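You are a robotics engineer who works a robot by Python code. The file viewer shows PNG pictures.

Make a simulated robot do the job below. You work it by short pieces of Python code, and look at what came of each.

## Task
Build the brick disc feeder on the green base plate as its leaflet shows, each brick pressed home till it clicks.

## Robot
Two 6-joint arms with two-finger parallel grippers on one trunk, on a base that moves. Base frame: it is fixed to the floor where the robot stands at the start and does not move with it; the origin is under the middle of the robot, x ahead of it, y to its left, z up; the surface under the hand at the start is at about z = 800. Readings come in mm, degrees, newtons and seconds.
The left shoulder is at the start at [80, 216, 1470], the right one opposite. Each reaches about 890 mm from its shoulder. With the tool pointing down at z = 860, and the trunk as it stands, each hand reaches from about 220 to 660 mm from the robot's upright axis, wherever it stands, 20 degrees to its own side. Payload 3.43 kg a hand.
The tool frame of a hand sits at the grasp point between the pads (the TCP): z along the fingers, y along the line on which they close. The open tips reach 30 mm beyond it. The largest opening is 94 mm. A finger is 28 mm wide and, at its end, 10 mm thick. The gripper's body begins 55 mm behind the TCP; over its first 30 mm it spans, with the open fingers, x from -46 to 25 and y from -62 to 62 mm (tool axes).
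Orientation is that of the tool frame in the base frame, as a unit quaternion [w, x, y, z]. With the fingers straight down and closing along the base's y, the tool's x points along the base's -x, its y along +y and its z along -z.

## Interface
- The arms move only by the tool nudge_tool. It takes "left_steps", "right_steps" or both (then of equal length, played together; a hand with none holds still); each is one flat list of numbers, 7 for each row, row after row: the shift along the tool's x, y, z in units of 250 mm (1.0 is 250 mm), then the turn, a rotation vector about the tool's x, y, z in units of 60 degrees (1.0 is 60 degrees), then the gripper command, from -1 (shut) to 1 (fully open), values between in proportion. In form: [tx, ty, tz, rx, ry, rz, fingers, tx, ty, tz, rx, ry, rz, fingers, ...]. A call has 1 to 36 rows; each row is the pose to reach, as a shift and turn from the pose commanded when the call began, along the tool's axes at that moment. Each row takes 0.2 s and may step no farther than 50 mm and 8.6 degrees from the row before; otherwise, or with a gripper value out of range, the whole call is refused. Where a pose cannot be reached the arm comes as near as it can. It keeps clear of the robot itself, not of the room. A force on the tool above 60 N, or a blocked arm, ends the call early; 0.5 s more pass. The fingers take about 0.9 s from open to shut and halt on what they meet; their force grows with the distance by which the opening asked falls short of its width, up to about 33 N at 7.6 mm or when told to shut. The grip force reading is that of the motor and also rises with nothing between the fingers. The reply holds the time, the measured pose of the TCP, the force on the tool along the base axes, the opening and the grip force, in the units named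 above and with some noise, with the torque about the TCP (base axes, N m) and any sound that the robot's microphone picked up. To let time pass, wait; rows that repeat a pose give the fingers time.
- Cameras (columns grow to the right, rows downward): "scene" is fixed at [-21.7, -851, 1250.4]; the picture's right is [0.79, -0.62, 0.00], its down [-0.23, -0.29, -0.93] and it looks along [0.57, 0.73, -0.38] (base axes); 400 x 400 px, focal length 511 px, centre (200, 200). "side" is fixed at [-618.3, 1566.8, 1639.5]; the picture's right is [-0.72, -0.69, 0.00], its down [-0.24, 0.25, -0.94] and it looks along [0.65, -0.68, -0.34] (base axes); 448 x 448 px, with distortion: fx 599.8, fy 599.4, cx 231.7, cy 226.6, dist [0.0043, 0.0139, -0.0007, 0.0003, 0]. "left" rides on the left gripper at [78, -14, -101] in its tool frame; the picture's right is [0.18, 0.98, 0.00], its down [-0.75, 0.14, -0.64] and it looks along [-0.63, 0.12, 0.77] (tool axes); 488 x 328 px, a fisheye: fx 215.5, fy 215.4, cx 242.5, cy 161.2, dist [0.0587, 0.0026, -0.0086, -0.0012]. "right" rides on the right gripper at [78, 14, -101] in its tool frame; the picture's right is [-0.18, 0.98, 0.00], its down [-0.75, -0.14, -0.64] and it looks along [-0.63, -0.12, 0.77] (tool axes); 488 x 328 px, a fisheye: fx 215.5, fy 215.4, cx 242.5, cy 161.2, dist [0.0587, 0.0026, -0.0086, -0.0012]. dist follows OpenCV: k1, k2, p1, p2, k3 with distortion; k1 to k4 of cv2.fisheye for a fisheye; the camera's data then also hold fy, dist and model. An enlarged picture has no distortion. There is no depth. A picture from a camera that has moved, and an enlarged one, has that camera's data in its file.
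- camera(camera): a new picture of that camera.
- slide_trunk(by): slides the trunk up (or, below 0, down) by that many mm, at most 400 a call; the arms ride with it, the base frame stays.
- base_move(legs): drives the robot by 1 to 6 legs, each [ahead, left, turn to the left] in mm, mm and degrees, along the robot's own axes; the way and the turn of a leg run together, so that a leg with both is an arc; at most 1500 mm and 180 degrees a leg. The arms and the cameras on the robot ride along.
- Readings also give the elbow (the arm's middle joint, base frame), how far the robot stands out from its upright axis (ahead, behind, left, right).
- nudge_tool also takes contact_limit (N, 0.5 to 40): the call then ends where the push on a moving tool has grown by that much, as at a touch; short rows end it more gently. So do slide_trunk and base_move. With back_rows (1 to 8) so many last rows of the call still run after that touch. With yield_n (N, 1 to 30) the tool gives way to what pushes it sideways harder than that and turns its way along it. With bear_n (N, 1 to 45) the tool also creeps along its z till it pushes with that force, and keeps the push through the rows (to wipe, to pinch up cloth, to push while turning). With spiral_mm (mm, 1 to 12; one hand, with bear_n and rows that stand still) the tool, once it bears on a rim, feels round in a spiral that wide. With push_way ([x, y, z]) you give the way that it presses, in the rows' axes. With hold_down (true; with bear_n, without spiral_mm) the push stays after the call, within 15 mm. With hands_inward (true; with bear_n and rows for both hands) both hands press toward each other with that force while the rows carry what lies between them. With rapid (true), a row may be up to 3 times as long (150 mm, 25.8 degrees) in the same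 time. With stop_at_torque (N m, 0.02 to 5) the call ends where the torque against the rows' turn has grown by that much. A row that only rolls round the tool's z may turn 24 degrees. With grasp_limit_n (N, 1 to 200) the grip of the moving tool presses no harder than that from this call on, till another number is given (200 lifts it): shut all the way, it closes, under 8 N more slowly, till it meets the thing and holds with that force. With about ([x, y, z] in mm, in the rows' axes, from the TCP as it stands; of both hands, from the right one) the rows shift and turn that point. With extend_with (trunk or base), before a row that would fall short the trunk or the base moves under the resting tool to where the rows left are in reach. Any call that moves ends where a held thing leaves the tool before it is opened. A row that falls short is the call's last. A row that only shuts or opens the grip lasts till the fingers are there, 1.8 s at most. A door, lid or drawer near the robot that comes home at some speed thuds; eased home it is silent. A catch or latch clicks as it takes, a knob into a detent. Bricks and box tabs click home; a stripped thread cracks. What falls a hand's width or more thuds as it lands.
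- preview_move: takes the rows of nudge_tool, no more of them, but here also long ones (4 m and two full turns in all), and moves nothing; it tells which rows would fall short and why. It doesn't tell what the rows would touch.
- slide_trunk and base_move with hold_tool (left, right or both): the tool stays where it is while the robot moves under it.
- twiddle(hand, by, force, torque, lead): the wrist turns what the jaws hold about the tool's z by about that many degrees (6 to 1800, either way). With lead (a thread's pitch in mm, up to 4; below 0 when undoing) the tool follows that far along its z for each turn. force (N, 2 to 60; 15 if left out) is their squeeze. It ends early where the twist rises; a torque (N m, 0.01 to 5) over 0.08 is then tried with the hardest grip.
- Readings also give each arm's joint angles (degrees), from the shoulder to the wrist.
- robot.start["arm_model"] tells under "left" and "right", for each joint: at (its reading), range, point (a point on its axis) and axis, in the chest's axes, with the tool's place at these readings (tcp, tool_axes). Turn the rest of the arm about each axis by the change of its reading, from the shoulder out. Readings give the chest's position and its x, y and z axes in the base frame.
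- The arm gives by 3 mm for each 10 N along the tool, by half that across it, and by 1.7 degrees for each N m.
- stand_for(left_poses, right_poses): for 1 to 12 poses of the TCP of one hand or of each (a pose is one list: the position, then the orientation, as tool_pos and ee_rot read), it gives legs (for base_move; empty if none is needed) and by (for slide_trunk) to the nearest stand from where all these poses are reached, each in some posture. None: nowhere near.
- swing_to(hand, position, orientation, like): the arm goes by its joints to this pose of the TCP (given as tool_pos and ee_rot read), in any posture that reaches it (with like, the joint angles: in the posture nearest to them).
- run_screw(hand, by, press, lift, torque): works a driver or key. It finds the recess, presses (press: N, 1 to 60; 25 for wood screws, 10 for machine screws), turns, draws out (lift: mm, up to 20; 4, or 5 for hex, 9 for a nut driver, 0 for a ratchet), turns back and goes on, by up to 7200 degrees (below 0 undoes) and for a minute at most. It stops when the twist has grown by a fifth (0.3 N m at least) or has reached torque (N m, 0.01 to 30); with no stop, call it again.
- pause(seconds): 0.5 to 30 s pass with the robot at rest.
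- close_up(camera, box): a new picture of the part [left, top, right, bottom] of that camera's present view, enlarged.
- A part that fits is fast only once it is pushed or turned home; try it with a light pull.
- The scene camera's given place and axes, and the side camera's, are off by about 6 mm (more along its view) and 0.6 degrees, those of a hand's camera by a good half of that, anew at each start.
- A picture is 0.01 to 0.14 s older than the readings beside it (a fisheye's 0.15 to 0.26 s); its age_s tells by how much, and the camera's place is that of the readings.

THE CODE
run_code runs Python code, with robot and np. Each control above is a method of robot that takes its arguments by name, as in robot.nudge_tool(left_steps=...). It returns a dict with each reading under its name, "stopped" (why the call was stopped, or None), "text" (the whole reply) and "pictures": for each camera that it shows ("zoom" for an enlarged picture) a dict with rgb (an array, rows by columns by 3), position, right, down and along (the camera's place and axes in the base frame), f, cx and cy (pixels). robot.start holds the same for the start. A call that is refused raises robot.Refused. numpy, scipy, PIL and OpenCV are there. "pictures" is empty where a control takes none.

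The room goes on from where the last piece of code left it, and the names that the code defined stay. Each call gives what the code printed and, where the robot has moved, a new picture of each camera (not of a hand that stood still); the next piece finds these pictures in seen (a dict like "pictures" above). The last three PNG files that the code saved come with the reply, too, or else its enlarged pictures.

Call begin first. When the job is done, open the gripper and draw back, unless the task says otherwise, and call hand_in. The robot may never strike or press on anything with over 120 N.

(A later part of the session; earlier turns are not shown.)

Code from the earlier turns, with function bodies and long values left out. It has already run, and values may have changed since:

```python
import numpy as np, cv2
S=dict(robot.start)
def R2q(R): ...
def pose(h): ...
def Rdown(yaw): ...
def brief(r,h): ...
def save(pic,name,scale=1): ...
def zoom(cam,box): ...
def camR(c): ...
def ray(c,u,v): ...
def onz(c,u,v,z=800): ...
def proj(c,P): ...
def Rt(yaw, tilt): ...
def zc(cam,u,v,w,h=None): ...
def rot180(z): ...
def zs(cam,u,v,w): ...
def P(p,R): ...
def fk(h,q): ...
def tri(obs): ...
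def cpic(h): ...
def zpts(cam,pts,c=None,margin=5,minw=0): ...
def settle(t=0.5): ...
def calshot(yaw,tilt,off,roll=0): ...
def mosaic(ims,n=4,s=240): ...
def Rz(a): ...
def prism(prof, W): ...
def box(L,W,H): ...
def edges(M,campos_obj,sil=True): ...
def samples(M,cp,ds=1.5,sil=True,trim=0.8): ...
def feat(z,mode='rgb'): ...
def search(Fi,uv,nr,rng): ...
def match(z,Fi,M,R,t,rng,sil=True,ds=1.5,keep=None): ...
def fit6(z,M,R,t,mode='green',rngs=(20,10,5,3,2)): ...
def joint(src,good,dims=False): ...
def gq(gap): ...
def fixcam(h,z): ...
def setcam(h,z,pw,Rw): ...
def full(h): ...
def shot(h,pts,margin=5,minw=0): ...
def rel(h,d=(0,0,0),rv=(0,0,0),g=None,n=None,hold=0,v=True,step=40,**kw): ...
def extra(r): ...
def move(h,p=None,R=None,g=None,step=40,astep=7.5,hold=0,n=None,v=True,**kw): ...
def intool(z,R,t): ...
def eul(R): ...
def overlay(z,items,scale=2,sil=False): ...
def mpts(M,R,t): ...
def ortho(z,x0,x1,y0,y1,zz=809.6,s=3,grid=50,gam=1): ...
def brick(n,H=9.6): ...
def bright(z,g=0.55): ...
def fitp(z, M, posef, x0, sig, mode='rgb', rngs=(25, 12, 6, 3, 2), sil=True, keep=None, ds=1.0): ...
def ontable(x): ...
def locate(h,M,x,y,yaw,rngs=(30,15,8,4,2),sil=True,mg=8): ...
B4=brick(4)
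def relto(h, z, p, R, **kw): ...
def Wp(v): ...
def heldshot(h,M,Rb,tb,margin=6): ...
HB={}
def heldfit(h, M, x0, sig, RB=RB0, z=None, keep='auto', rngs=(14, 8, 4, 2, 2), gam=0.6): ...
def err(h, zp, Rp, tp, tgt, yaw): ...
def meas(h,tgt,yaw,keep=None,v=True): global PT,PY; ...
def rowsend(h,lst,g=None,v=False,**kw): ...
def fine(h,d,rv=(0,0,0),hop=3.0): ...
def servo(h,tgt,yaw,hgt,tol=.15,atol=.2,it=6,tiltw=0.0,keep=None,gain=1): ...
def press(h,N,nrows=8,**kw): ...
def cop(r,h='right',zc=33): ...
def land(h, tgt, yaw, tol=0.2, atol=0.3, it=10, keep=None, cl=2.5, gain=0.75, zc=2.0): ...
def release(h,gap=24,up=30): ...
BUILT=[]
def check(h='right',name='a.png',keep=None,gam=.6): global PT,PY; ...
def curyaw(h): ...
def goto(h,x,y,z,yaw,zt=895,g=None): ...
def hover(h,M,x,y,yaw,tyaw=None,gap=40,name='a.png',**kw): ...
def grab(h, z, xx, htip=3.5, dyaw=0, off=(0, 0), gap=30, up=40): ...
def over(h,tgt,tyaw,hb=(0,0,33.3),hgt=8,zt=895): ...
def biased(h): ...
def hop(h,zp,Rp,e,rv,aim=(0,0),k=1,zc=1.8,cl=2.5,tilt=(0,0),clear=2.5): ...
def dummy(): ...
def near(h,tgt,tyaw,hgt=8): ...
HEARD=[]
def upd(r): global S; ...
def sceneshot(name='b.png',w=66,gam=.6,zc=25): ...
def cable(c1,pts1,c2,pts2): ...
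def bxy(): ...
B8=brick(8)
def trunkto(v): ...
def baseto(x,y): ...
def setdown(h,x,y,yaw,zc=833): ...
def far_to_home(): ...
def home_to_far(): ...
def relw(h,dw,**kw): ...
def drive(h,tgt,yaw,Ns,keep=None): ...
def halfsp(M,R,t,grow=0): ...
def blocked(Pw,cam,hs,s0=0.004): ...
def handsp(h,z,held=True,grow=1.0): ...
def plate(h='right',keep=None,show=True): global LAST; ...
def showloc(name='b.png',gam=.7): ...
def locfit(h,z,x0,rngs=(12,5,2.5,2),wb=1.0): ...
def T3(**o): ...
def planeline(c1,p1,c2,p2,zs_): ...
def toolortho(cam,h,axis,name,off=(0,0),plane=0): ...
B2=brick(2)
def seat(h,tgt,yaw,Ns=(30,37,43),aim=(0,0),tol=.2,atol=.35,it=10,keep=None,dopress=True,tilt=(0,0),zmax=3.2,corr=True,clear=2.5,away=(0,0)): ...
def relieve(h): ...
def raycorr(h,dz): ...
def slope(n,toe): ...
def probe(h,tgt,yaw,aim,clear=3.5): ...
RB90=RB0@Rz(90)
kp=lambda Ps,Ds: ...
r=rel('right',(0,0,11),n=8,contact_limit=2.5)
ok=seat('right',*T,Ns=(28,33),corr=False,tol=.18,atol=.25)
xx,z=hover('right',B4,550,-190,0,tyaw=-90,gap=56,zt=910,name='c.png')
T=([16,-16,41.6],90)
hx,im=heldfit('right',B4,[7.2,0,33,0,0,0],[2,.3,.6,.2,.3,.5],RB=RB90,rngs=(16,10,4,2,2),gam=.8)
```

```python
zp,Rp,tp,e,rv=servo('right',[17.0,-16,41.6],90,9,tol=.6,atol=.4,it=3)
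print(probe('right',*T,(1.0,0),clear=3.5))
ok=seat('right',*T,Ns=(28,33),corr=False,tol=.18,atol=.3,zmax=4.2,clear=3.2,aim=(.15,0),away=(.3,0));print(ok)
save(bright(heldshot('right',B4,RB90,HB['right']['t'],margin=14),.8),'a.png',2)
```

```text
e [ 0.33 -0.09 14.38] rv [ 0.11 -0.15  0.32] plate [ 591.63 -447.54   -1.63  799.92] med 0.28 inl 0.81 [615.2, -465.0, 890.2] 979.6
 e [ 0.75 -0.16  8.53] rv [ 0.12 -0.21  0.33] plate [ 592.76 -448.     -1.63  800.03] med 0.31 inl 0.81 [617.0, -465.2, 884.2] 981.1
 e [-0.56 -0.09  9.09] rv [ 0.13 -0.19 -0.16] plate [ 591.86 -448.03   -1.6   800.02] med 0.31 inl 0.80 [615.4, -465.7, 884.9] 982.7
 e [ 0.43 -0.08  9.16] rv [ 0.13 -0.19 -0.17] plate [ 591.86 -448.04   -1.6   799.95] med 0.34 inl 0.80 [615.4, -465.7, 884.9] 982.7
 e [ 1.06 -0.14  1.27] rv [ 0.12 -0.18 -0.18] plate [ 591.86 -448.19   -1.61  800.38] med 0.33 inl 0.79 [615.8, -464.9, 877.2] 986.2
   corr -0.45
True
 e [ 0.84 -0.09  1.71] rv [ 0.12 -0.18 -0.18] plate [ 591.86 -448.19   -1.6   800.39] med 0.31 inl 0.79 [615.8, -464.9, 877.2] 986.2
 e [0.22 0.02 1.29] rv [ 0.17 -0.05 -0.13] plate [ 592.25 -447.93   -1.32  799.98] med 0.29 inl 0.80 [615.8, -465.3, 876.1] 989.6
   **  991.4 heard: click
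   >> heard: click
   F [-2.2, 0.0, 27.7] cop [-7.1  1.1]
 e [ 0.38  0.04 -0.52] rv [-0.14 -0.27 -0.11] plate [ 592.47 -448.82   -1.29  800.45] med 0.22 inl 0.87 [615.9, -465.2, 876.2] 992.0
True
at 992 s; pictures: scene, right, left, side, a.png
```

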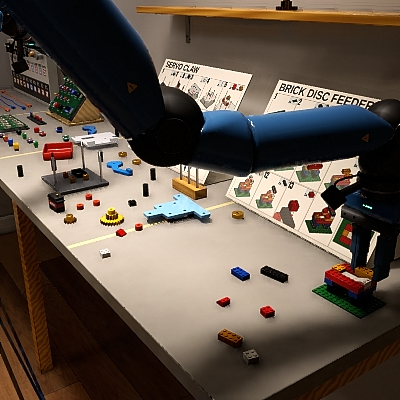

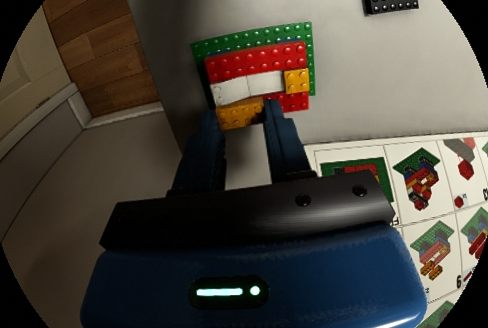

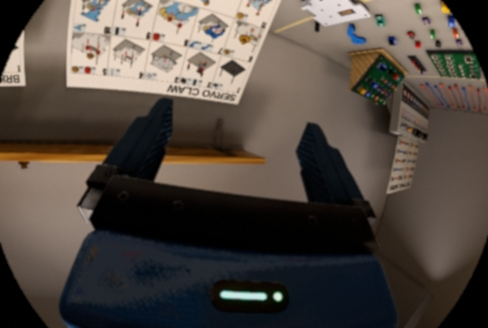

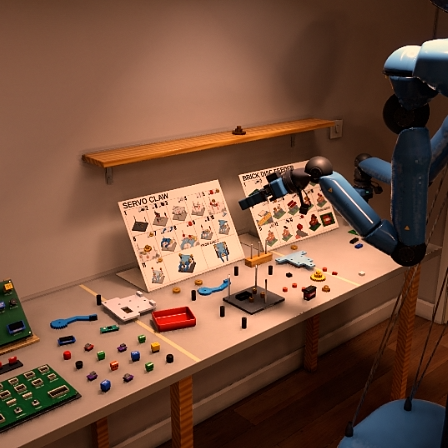

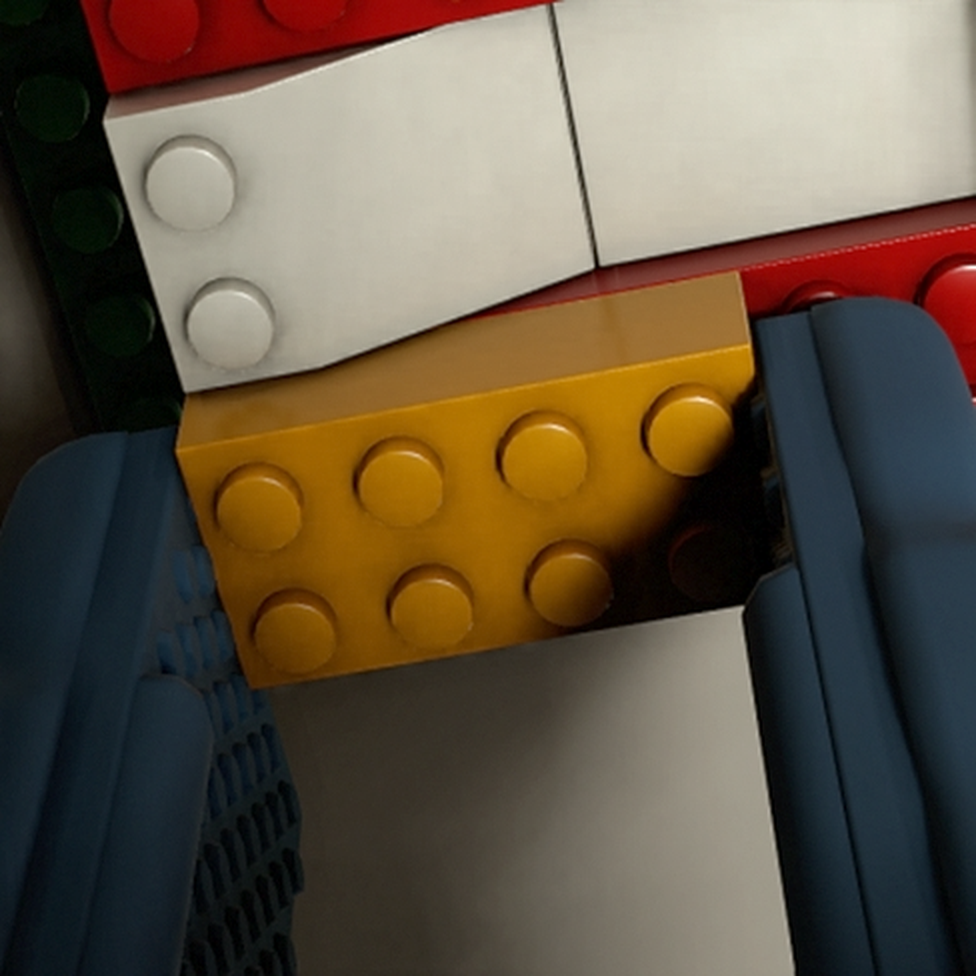

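```python
release('right',gap=42); BUILT.append((B4,*T)); rel('right',(0,0,-8),g=gq(60),v=False); check(name='b.png')
print(S['right'] if 'right' in S else S)
```

```text
[138, 113,  94],
        [137, 112,  94]],

       [[ 86,  74,  66],
        [ 85,  74,  66],
        [ 83,  73,  65],
        ...,
        [140, 115,  96],
        [137, 113,  94],
        [139, 115,  96]],

       ...,

       [[119,  71,  33],
        [123,  74,  37],
        [118,  68,  31],
        ...,
        [ 40,  27,  17],
        [ 40,  27,  17],
        [ 40,  28,  18]],

       [[124,  75,  38],
        [131,  82,  45],
        [121,  73,  35],
        ...,
        [ 40,  28,  17],
        [ 40,  28,  18],
        [ 39,  26,  17]],

       [[120,  72,  35],
        [129,  81,  44],
        [128,  81,  42],
        ...,
        [ 40,  28,  17],
        [ 39,  27,  16],
        [ 40,  27,  17]]], shape=(400, 400, 3), dtype=uint8)}, 'right': {'position': array([ 362.3, -345.1, 1111.4]), 'right': array([ 0.1829,  0.9831, -0.0004]), 'down': array([ 0.7535, -0.14  ,  0.6424]), 'along': array([ 0.6315, -0.1179, -0.7664]), 'f': 215.5, 'cx': 242.5, 'cy': 161.2, 'fy': 215.4, 'dist': array([ 0.0587,  0.0026, -0.0086, -0.0012]), 'model': 'fisheye', 'age_s': 0.211, 'rgb': array([[[1, 0, 1],
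        [1, 0, 0],
        [0, 0, 0],
        ...,
        [0, 0, 0],
        [0, 0, 0],
        [2, 2, 1]],

       [[0, 0, 1],
        [1, 1, 1],
        [0, 0, 0],
        ...,
        [0, 0, 0],
        [1, 0, 0],
        [0, 0, 0]],

       [[0, 0, 1],
        [1, 0, 1],
        [0, 0, 0],
        ...,
        [0, 0, 0],
        [0, 1, 0],
        [0, 1, 0]],

       ...,

       [[0, 0, 0],
        [1, 0, 1],
        [0, 0, 1],
        ...,
        [0, 0, 0],
        [0, 0, 0],
        [0, 0, 0]],

       [[0, 0, 0],
        [0, 0, 1],
        [0, 0, 0],
        ...,
        [0, 0, 0],
        [1, 1, 1],
        [0, 0, 0]],

       [[0, 0, 0],
        [0, 0, 0],
        [1, 1, 1],
        ...,
        [1, 1, 1],
        [0, 0, 0],
        [0, 0, 0]]], shape=(328, 488, 3), dtype=uint8)}, 'left': {'position': array([ 500.3,  144.5, 1112.9]), 'right': array([-0.1848,  0.9828, -0.0001]), 'down': array([0.7533, 0.1417, 0.6423]), 'along': array([ 0.6312,  0.1186, -0.7665]), 'f': 215.5, 'cx': 242.5, 'cy': 161.2, 'fy': 215.4, 'dist': array([ 0.0587,  0.0026, -0.0086, -0.0012]), 'model': 'fisheye', 'age_s': 0.156, 'rgb': array([[[0, 0, 0],
        [1, 0, 1],
        [0, 0, 0],
        ...,
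        [0, 0, 0],
        [0, 0, 1],
        [0, 0, 0]],

       [[1, 0, 1],
        [0, 0, 0],
        [0, 0, 0],
        ...,
        [0, 0, 0],
        [0, 0, 0],
        [0, 0, 0]],

       [[1, 0, 1],
        [0, 0, 0],
        [1, 0, 0],
        ...,
        [0, 0, 0],
        [0, 0, 0],
        [0, 0, 0]],

       ...,

       [[0, 0, 0],
        [0, 0, 0],
        [0, 0, 0],
        ...,
        [0, 0, 0],
        [0, 0, 0],
        [0, 0, 0]],

       [[0, 0, 0],
        [0, 1, 0],
        [0, 1, 0],
        ...,
        [0, 0, 0],
        [0, 0, 0],
        [0, 0, 0]],

       [[0, 0, 0],
        [0, 0, 0],
        [0, 1, 0],
        ...,
        [1, 1, 0],
        [1, 2, 0],
        [1, 1, 0]]], shape=(328, 488, 3), dtype=uint8)}, 'side': {'position': array([-618.3, 1566.8, 1639.5]), 'right': array([-0.7216, -0.6923,  0.    ]), 'down': array([-0.2372,  0.2473, -0.9395]), 'along': array([ 0.6504, -0.6779, -0.3427]), 'f': 599.8, 'cx': 231.7, 'cy': 226.6, 'fy': 599.4, 'dist': array([ 0.0043,  0.0139, -0.0007,  0.0003,  0.    ]), 'model': 'radial', 'age_s': 0.074, 'rgb': array([[[ 96,  61,  42],
        [ 96,  61,  41],
        [ 96,  62,  42],
        ...,
        [ 55,  32,  25],
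        [ 57,  35,  27],
        [ 56,  33,  25]],

       [[ 95,  59,  41],
        [ 97,  61,  42],
        [ 96,  60,  41],
        ...,
        [ 57,  34,  27],
        [ 55,  33,  26],
        [ 55,  33,  26]],

       [[ 98,  61,  43],
        [ 97,  60,  43],
        [ 97,  61,  43],
        ...,
        [ 57,  34,  28],
        [ 56,  34,  27],
        [ 54,  33,  26]],

       ...,

       [[163, 115,  88],
        [165, 116,  90],
        [164, 115,  89],
        ...,
        [ 33,  48,  66],
        [ 33,  47,  66],
        [ 32,  47,  66]],

       [[165, 118,  91],
        [166, 118,  91],
        [165, 117,  91],
        ...,
        [ 31,  46,  64],
        [ 31,  46,  65],
        [ 30,  46,  64]],

       [[165, 117,  90],
        [163, 115,  89],
        [163, 115,  90],
        ...,
        [ 31,  46,  65],
        [ 31,  45,  64],
        [ 30,  45,  63]]], shape=(448, 448, 3), dtype=uint8)}}, 'arm_model': {'left': {'at': [-6.43, 25.08, 0.0, 82.35, 0.0, -107.43, 6.43], 'range': [[-107.0, 107.0], [-66.0, 124.0], [0.0, 0.0], [2.0, 147.0], [-164.0, 164.0], [-115.0, 115.0], [-172.0, 172.0]], 'point': [[79.6, 215.7, 102.1], [79.7, 215.7, 0.2], [125.5, 210.5, -98.2], [265.7, 194.7, -312.3], [373.1, 182.6, -317.1], [577.8, 159.5, -252.4], [577.8, 159.5, -322.4]], 'axis': [[-0.0002, 0.0, 1.0], [-0.112, -0.9937, 0.0], [0.0, 0.0, 0.0], [-0.112, -0.9937, 0.0], [-0.948, 0.1069, -0.2998], [-0.112, -0.9937, 0.0], [-0.0003, 0.0, 1.0]], 'slides': [False, False, False, False, False, False, False], 'tcp': [577.9, 159.5, -457.4], 'tool_axes': [[-1.0, 0.0, -0.0003], [0.0, 1.0, 0.0], [0.0003, 0.0, -1.0]]}, 'right': {'at': [21.82, 7.41, 0.0, 107.82, -0.04, -115.17, -21.9], 'range': [[-107.0, 107.0], [-66.0, 124.0], [0.0, 0.0], [2.0, 147.0], [-164.0, 164.0], [-115.0, 115.0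], [-172.0, 172.0]], 'point': [[79.6, -215.6, 102.1], [79.7, -215.6, 0.2], [92.7, -220.8, -107.6], [157.2, -246.6, -354.4], [257.2, -286.6, -344.5], [438.5, -359.2, -252.5], [438.6, -359.3, -322.5]], 'axis': [[0.0002, 0.0, -1.0], [-0.3717, -0.9283, 0.0], [0.0, 0.0, 0.0], [-0.3717, -0.9283, 0.0], [0.8397, -0.3362, 0.4264], [-0.372, -0.9282, 0.0006], [0.001, -0.0011, -1.0]], 'slides': [False, False, False, False, False, False, False], 'tcp': [438.7, -359.5, -457.5], 'tool_axes': [[-1.0, -0.0011, -0.001], [-0.0011, 1.0, -0.0011], [0.001, -0.0011, -1.0]]}}, 'right hand out of reach, approached as far as the arm can': 'row 4 (row 4: joint 5 at its end (1 is at the shoulder); short by 4.0 mm and 4.0 degrees)', "right joints allow a turn about the tool's z of": [190.0, -150.0], "left joints allow a turn about the tool's z of": [160.0, -170.0], 'left_mean force': [-0.29, 0.18, -0.2], 'right_mean force': [-0.04, 0.35, 0.06], 'stopped in row 11 (right hand)': "the force on the tool changed by as much as was asked; the commanded pose now lies on the row's line, as far along as the tool got", 'stopped in row 9 (right hand)': "the force on the tool changed by as much as was asked; the commanded pose now lies on the row's line, as far along as the tool got", 'stopped in row 4 (right hand)': "the force on the tool changed by as much as was asked; the commanded pose now lies on the row's line, as far along as the tool got", 'the right tool went since the first touch': [-0.6, 2.5, 0.0], 'stopped in row 5 (right hand)': "the force on the tool changed by as much as was asked; the commanded pose now lies on the row's line, as far along as the tool got", 'heard': 'click', 'stopped in row 6 (right hand)': "the force on the tool changed by as much as was asked; the commanded pose now lies on the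 row's line, as far along as the tool got", 'left hand out of reach, approached as far as the arm can': 'row 2 (row 2: joint 3 at its end (1 is at the shoulder); short by 34.0 mm and 5.0 degrees)', 'stopped in row 7 (right hand)': "the force on the tool changed by as much as was asked; the commanded pose now lies on the row's line, as far along as the tool got", 'stopped in row 8 (right hand)': "the force on the tool changed by as much as was asked; the commanded pose now lies on the row's line, as far along as the tool got", 'stopped in row 12 (right hand)': "the force on the tool changed by as much as was asked; the commanded pose now lies on the row's line, as far along as the tool got", 'stopped in row 10 (right hand)': "the force on the tool changed by as much as was asked; the commanded pose now lies on the row's line, as far along as the tool got"}
at 997 s; pictures: scene, right, left, side, b.png
```

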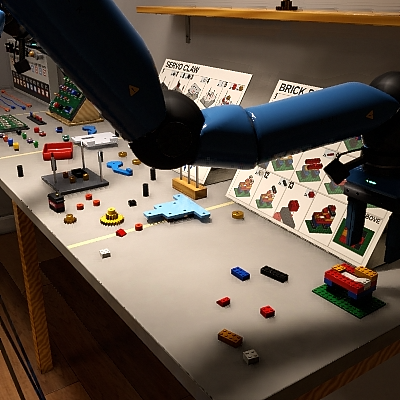

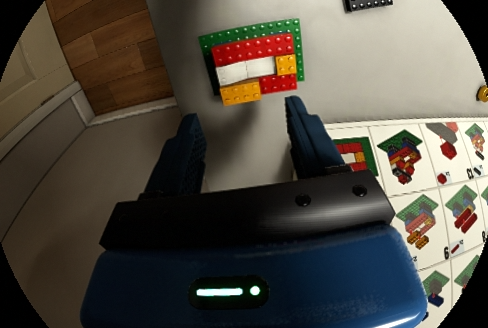

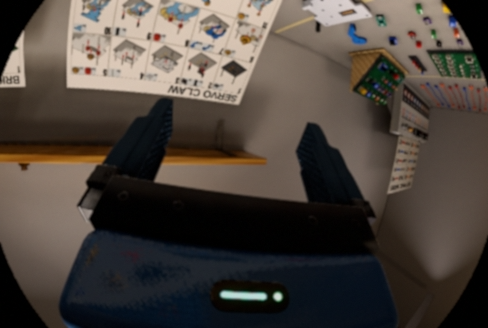

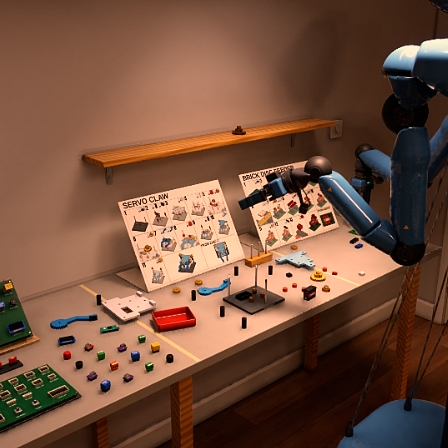

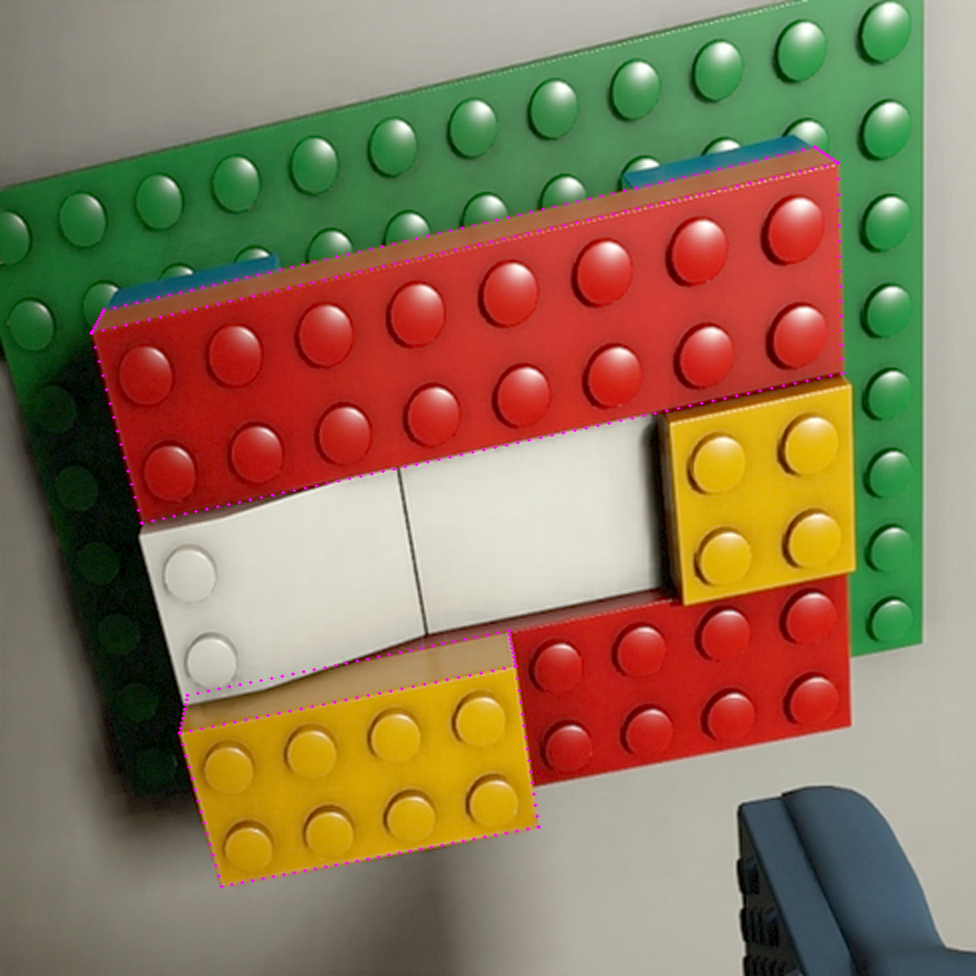

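```python
h='right'
xx,z=hover(h,B4,372,-413,102,tyaw=12,gap=40,name='a.png',zt=912)
print(xx)
x2,z2,im2=locate(h,B2,368,-461,-12);save(im2,'b.png');print(x2)
```

```text
located [ 371.12 -413.88  103.19  800.54] med 0.51 inl 0.61
[ 371.1205832  -413.88458577  103.18562595  800.53756995]
located [ 366.84 -461.52  -16.    800.29] med 0.22 inl 0.95
[ 366.83538243 -461.52330679  -15.99943164  800.28816903]
at 1001 s; pictures: scene, right, side, a.png, b.png
```

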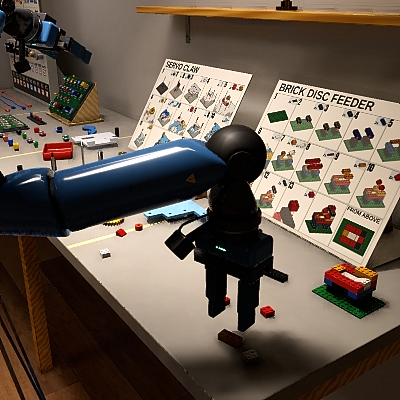

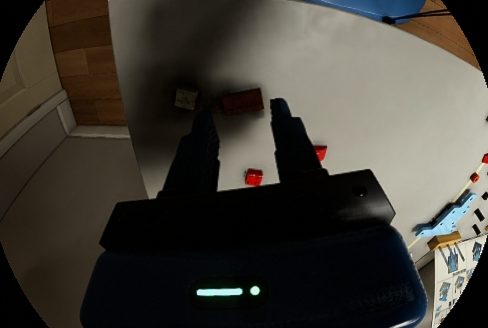

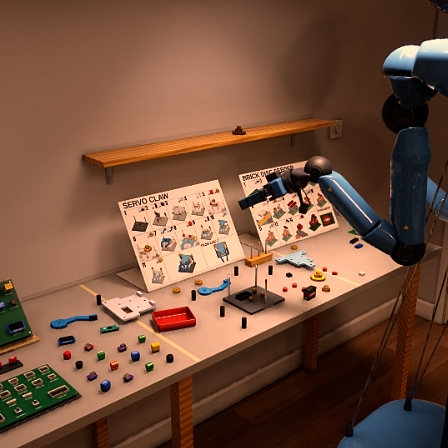

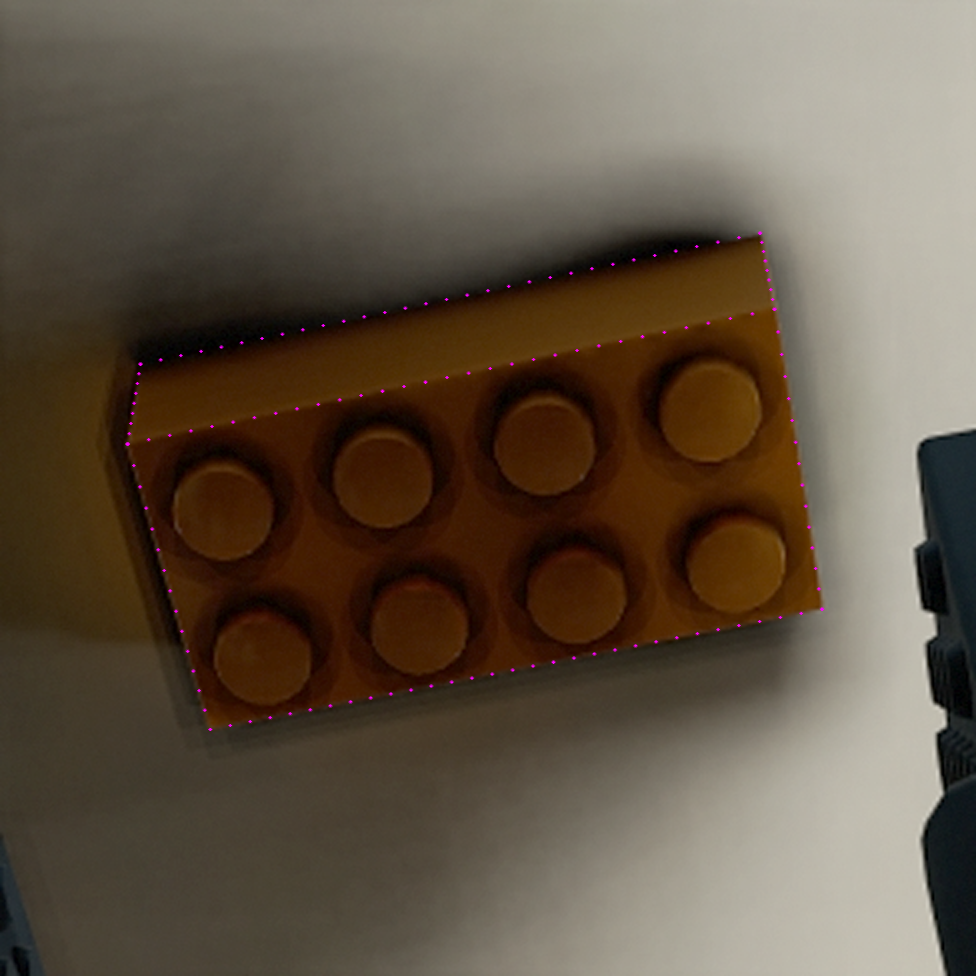

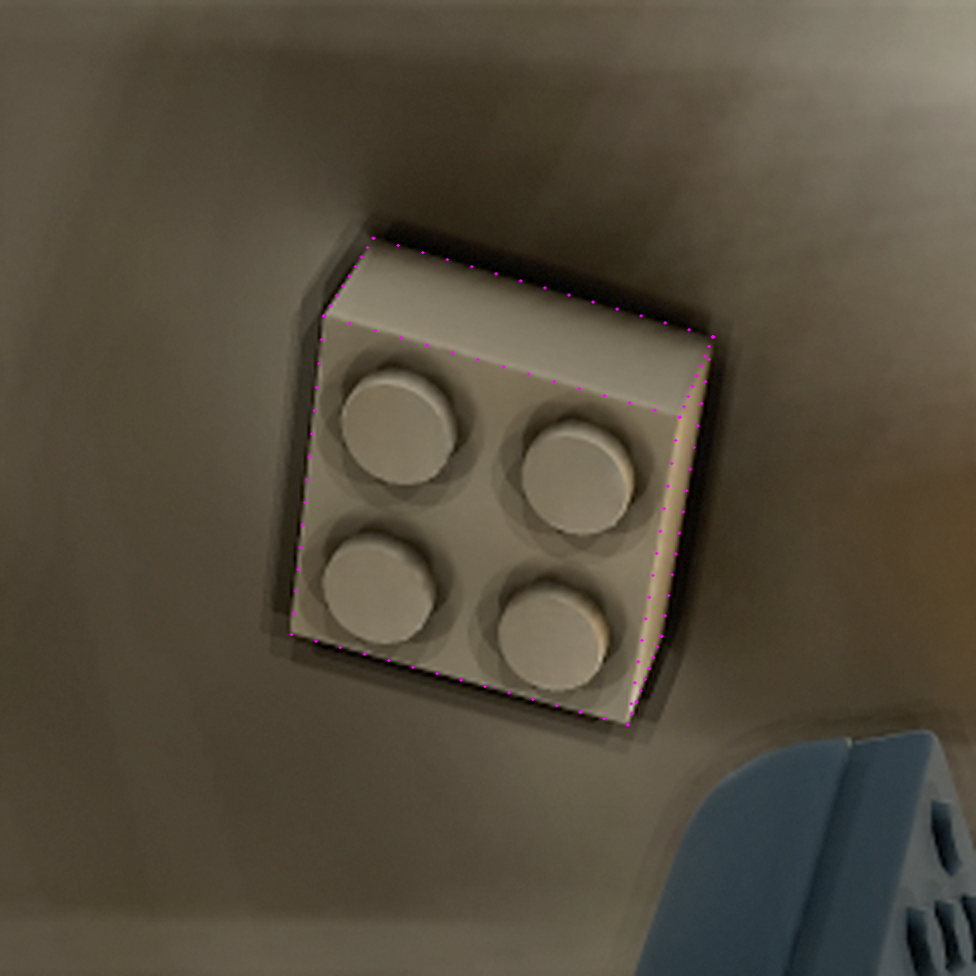

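```python
grab(h,z,xx,htip=3.6,dyaw=-90,off=(-7.7,0),gap=40)
T=([-16,-16,41.6],90)
over(h,T[0],0,hb=(-7.4,0,33.5),hgt=12,zt=915)
hx,im=heldfit(h,B4,[-7.4,0,33.5,0,0,0],[2,.3,.6,.2,.3,.5],RB=RB90);save(im,'a.png');biased(h)
meas(h,*T);showloc('b.png')
```

```text
touch [361.9, -416.3, 829.4] True
grip 30.7 32.8 [0.2, 0.1, -0.1]
lifted 30.7 [0.0, 0.3, 0.3]
held [-8.13  0.   33.96  0.01 -0.05 -0.2 ] med 0.10 inl 0.96 sd [0.08 0.3  0.13 0.19 0.11 0.13]
 e [ 1.76 -1.14 11.12] rv [-0.11  0.02  0.25] plate [ 591.18 -449.06   -1.44  800.3 ] med 0.32 inl 0.89 [568.0, -465.4, 887.4] 1011.4
at 1011 s; pictures: scene, right, side, a.png, b.png
```

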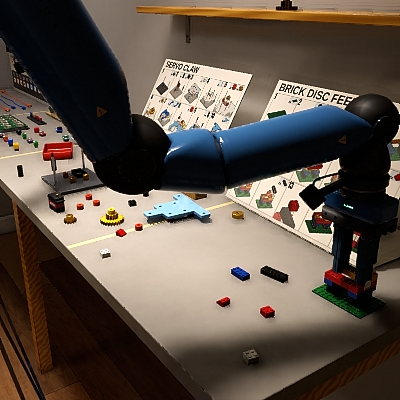

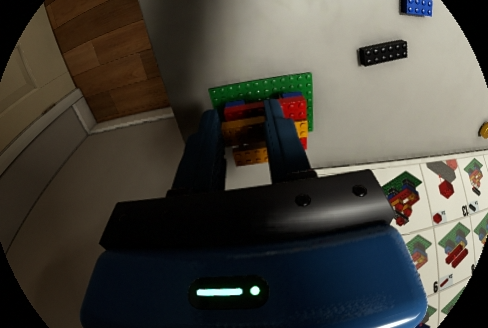

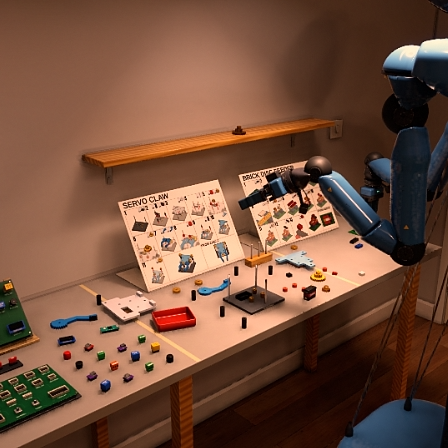

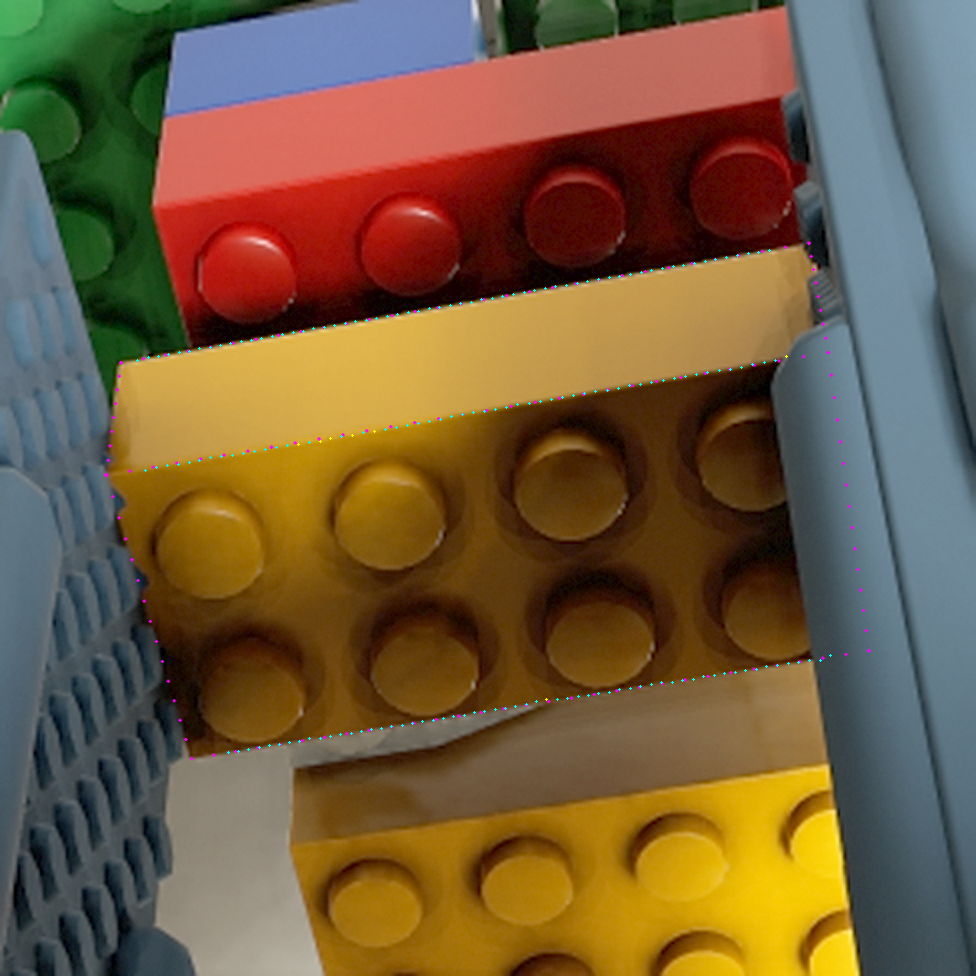

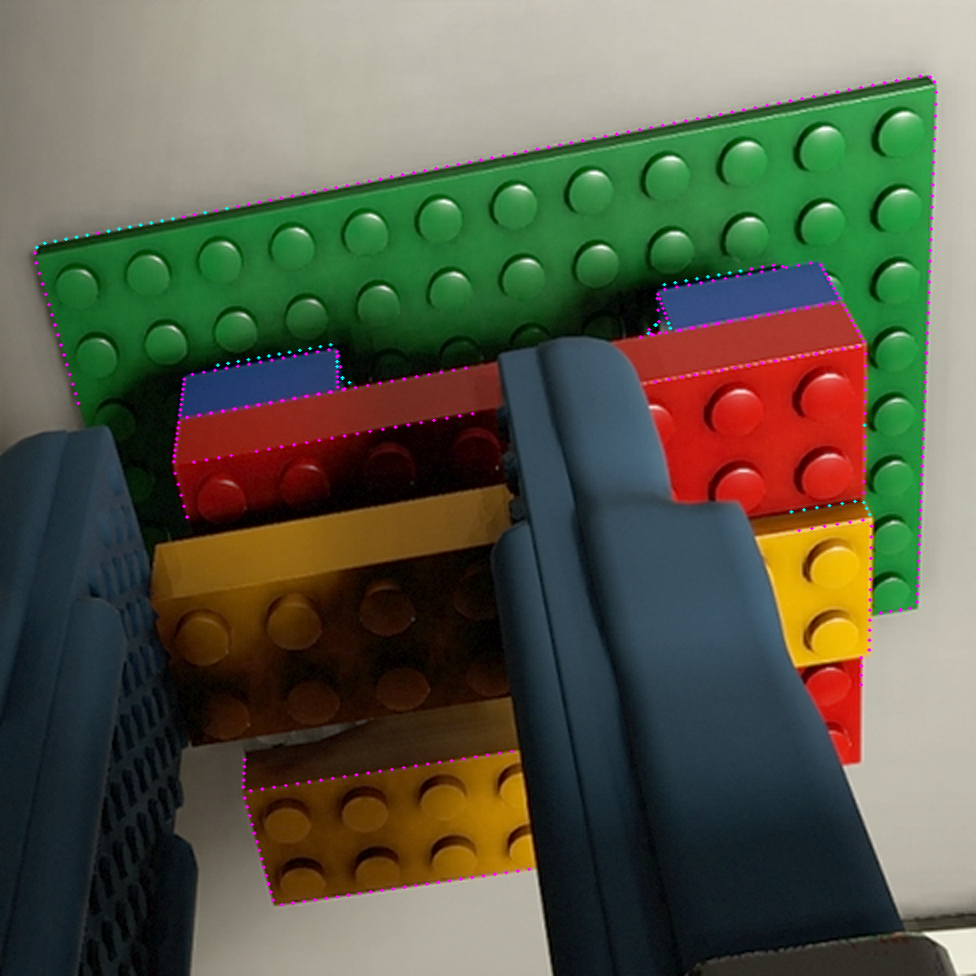

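```python
servo(h,*T,7,tol=.6,atol=.4,it=2)
print('probe',probe(h,*T,(-1.0,0),clear=3.2))
ok=seat(h,*T,Ns=(28,33),tol=.18,zmax=4.2,corr=False,clear=3.2,away=(-.3,0));print(ok,HEARD[-2:])
```

```text
e [ 1.77 -1.14 11.12] rv [-0.11  0.02  0.26] plate [ 591.18 -449.07   -1.45  800.3 ] med 0.31 inl 0.88 [568.0, -465.4, 887.4] 1011.4
 e [-0.39  0.8   7.26] rv [-0.09  0.11  0.29] plate [ 591.31 -449.64   -1.5   799.98] med 0.24 inl 0.94 [566.7, -463.9, 883.0] 1012.9
 e [-0.4   0.77  7.29] rv [-0.09  0.11  0.3 ] plate [ 591.33 -449.62   -1.5   799.96] med 0.24 inl 0.94 [566.7, -463.9, 883.0] 1012.9
 e [-1.42  0.73  0.84] rv [-0.05  0.05 -0.15] plate [ 591.44 -448.85   -1.53  800.43] med 0.32 inl 0.91 [565.8, -464.2, 877.0] 1016.5
 e [-0.73 -0.06  1.03] rv [-0.03  0.09 -0.14] plate [ 590.77 -448.56   -1.55  800.62] med 0.28 inl 0.94 [565.2, -463.5, 878.2] 1020.0
   corr -0.69
probe True
 e [-1.15  0.01  1.72] rv [-0.03  0.09 -0.14] plate [ 590.76 -448.56   -1.55  800.62] med 0.29 inl 0.94 [565.2, -463.5, 878.2] 1020.0
 e [ 0.05 -0.04  1.12] rv [-0.07  0.03  0.23] plate [ 591.76 -448.17   -1.95  800.97] med 0.36 inl 0.91 [566.8, -462.2, 877.1] 1023.4
   **  1025.2 heard: click
   >> heard: click
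   F [-6.3, 0.8, 27.7] cop [9.7 1.6]
 e [ 0.16 -0.11 -0.52] rv [-0.36 -0.56  0.21] plate [ 590.98 -448.79   -1.91  800.83] med 0.34 inl 0.87 [566.7, -463.3, 875.9] 1025.7
True [(991.4, 'heard: click'), (1025.2, 'heard: click')]
at 1026 s; pictures: scene, right, left, side, 1565_zoom.png, 1571_zoom.png, 1575_zoom.png
```

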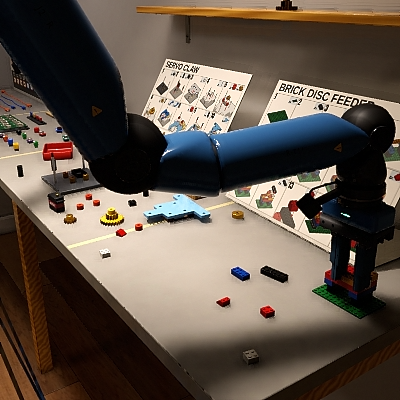

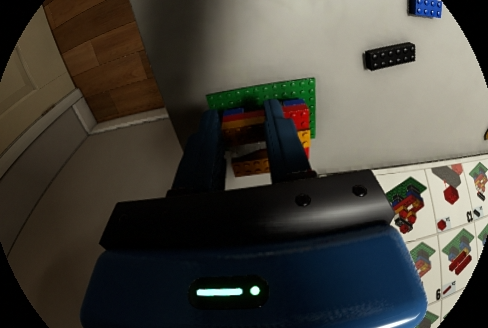

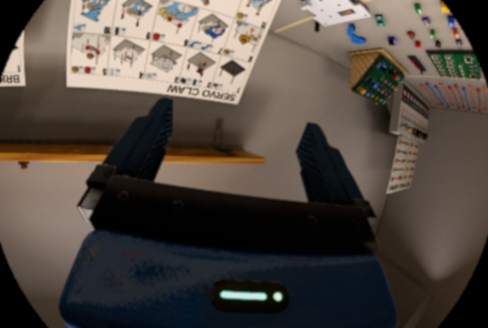

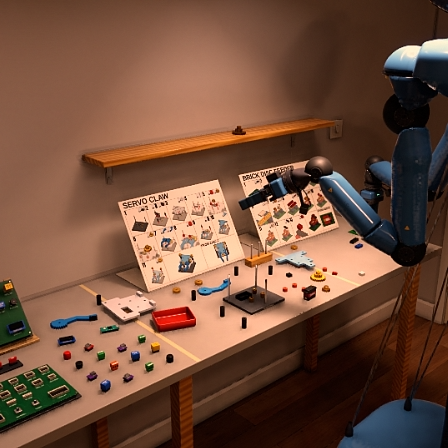

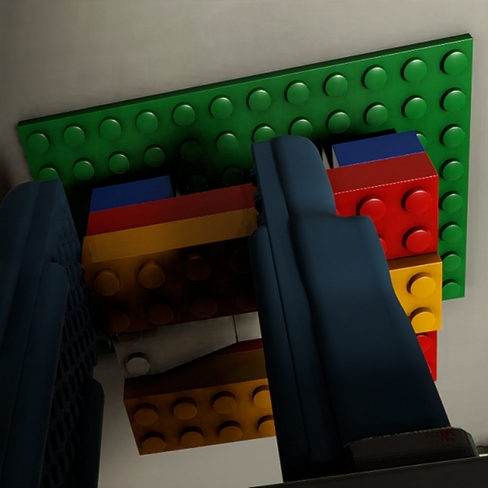

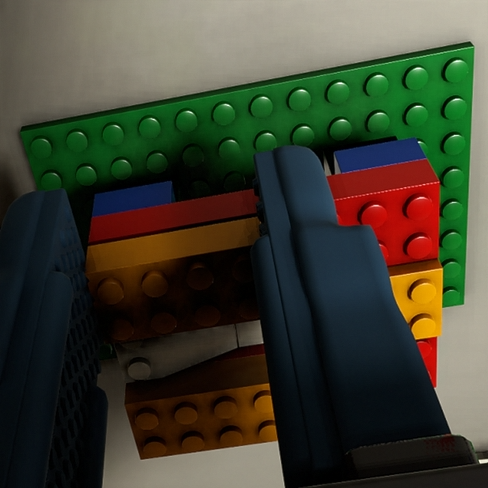

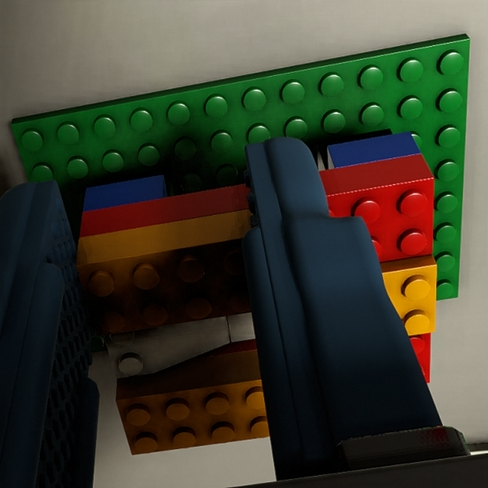

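```python
release('right',gap=42); BUILT.append((B4,*T)); rel('right',(0,0,-10),g=gq(60),v=False); check(name='b.png')
import os,glob
print([f for f in sorted(glob.glob('*.png'),key=os.path.getmtime) if 'zoom' not in f][-40:], os.getcwd())
```

```text
released [-1.1, 0.6, 1.0] [0.7, -0.7, 1.1] 41.4
plate [ 591.63 -448.58   -1.87  800.1     0.     -0.06] med 0.26 inl 0.90 sd [0.04 0.02 0.03 0.07 0.03 0.03]
['e.png', 'f.png', 'c.png', 'd.png', 'a.png', 'b.png'] /workdir/runs/start0
at 1031 s; pictures: scene, right, left, side, b.png
```

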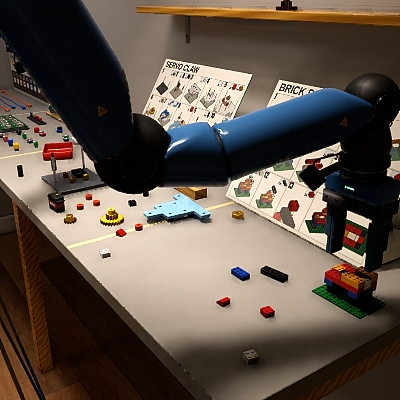

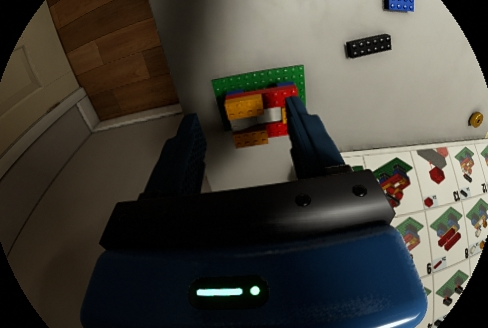

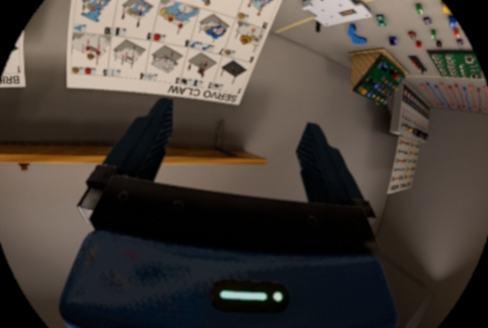

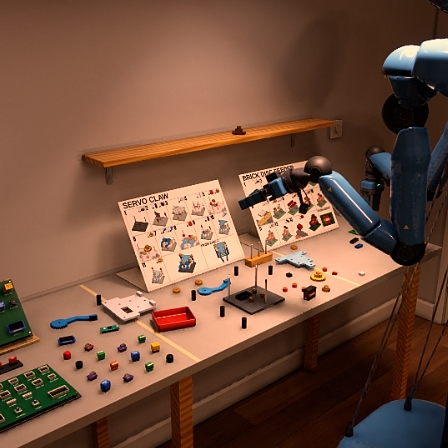

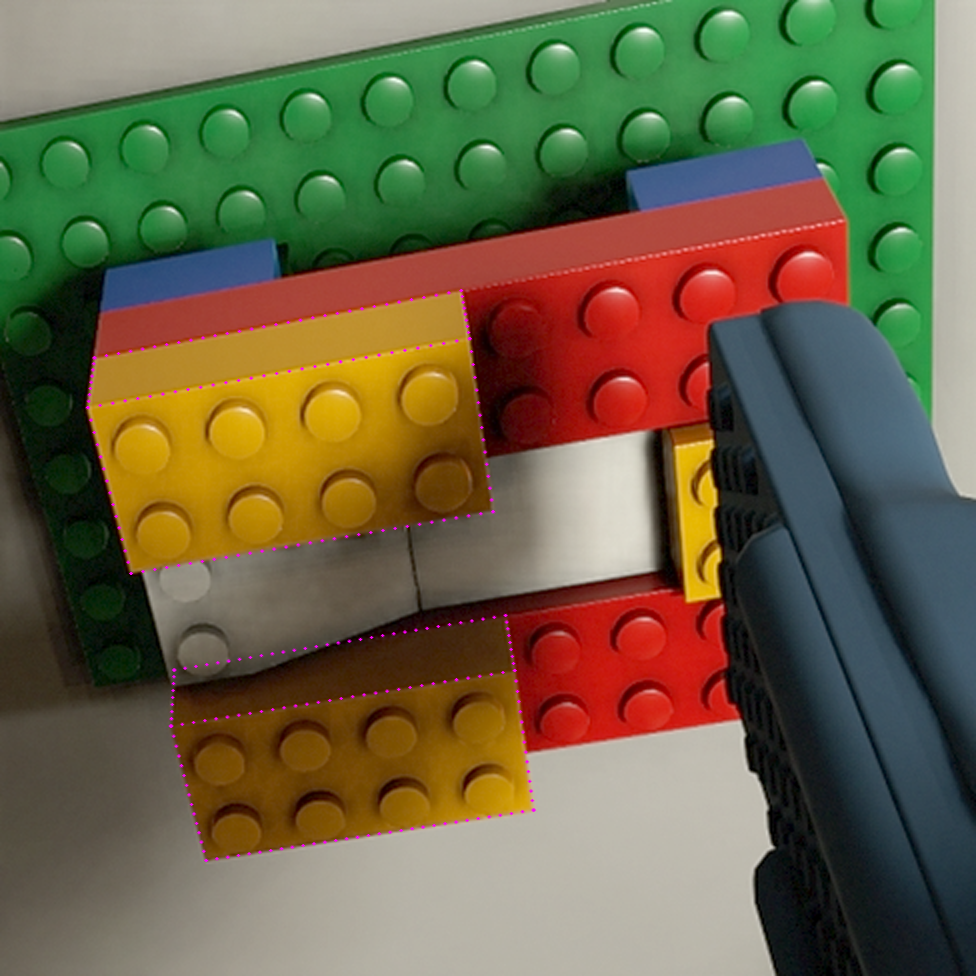

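```python
move(h,[560,-440,945],Rdown(0),v=False)
move(h,[570,-370,950],Rt(0,38),g=1,v=True);settle(.6)
r=robot.camera(camera='right');save(r['pictures']['right'],'a.png') if False else None
```

```text
right t 1033.6 pos [567.1, -370.7, 951.4] F [-0.4, 0.5, 0.3] T [0.01, -0.01, 0.02] gap 93.4 gf 0.1 stop None
at 1034 s; pictures: scene, right, side
```

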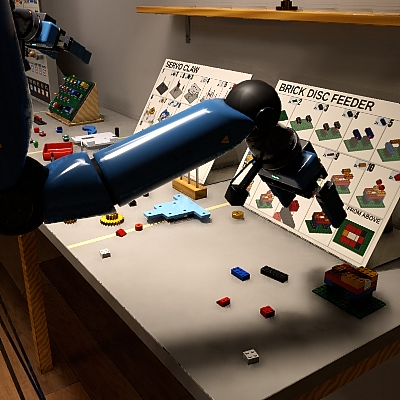

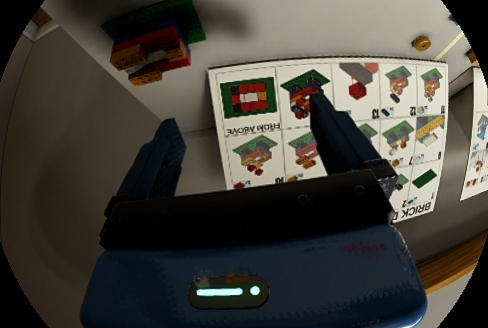

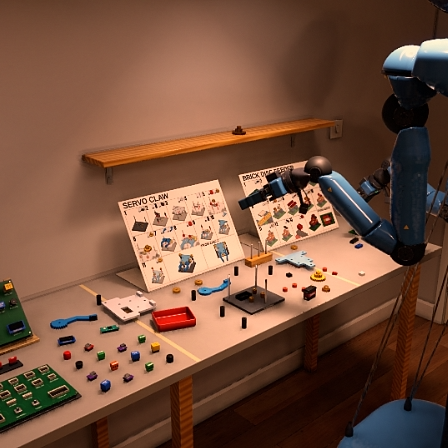

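```python
def leaf(u,v,w): 
    z=zs('right',u,v,w);return np.ascontiguousarray(z['rgb'][::-1,::-1])
save(np.hstack([leaf(248,100,75),leaf(255,160,70)]),'a.png',1.5)
save(np.hstack([leaf(430,85,50),leaf(398,85,55)]),'b.png',1.5)
save(np.hstack([leaf(358,88,62),leaf(305,92,65)]),'c.png',1.5)
```

```text
at 1034 s; pictures: a.png, b.png, c.png
```

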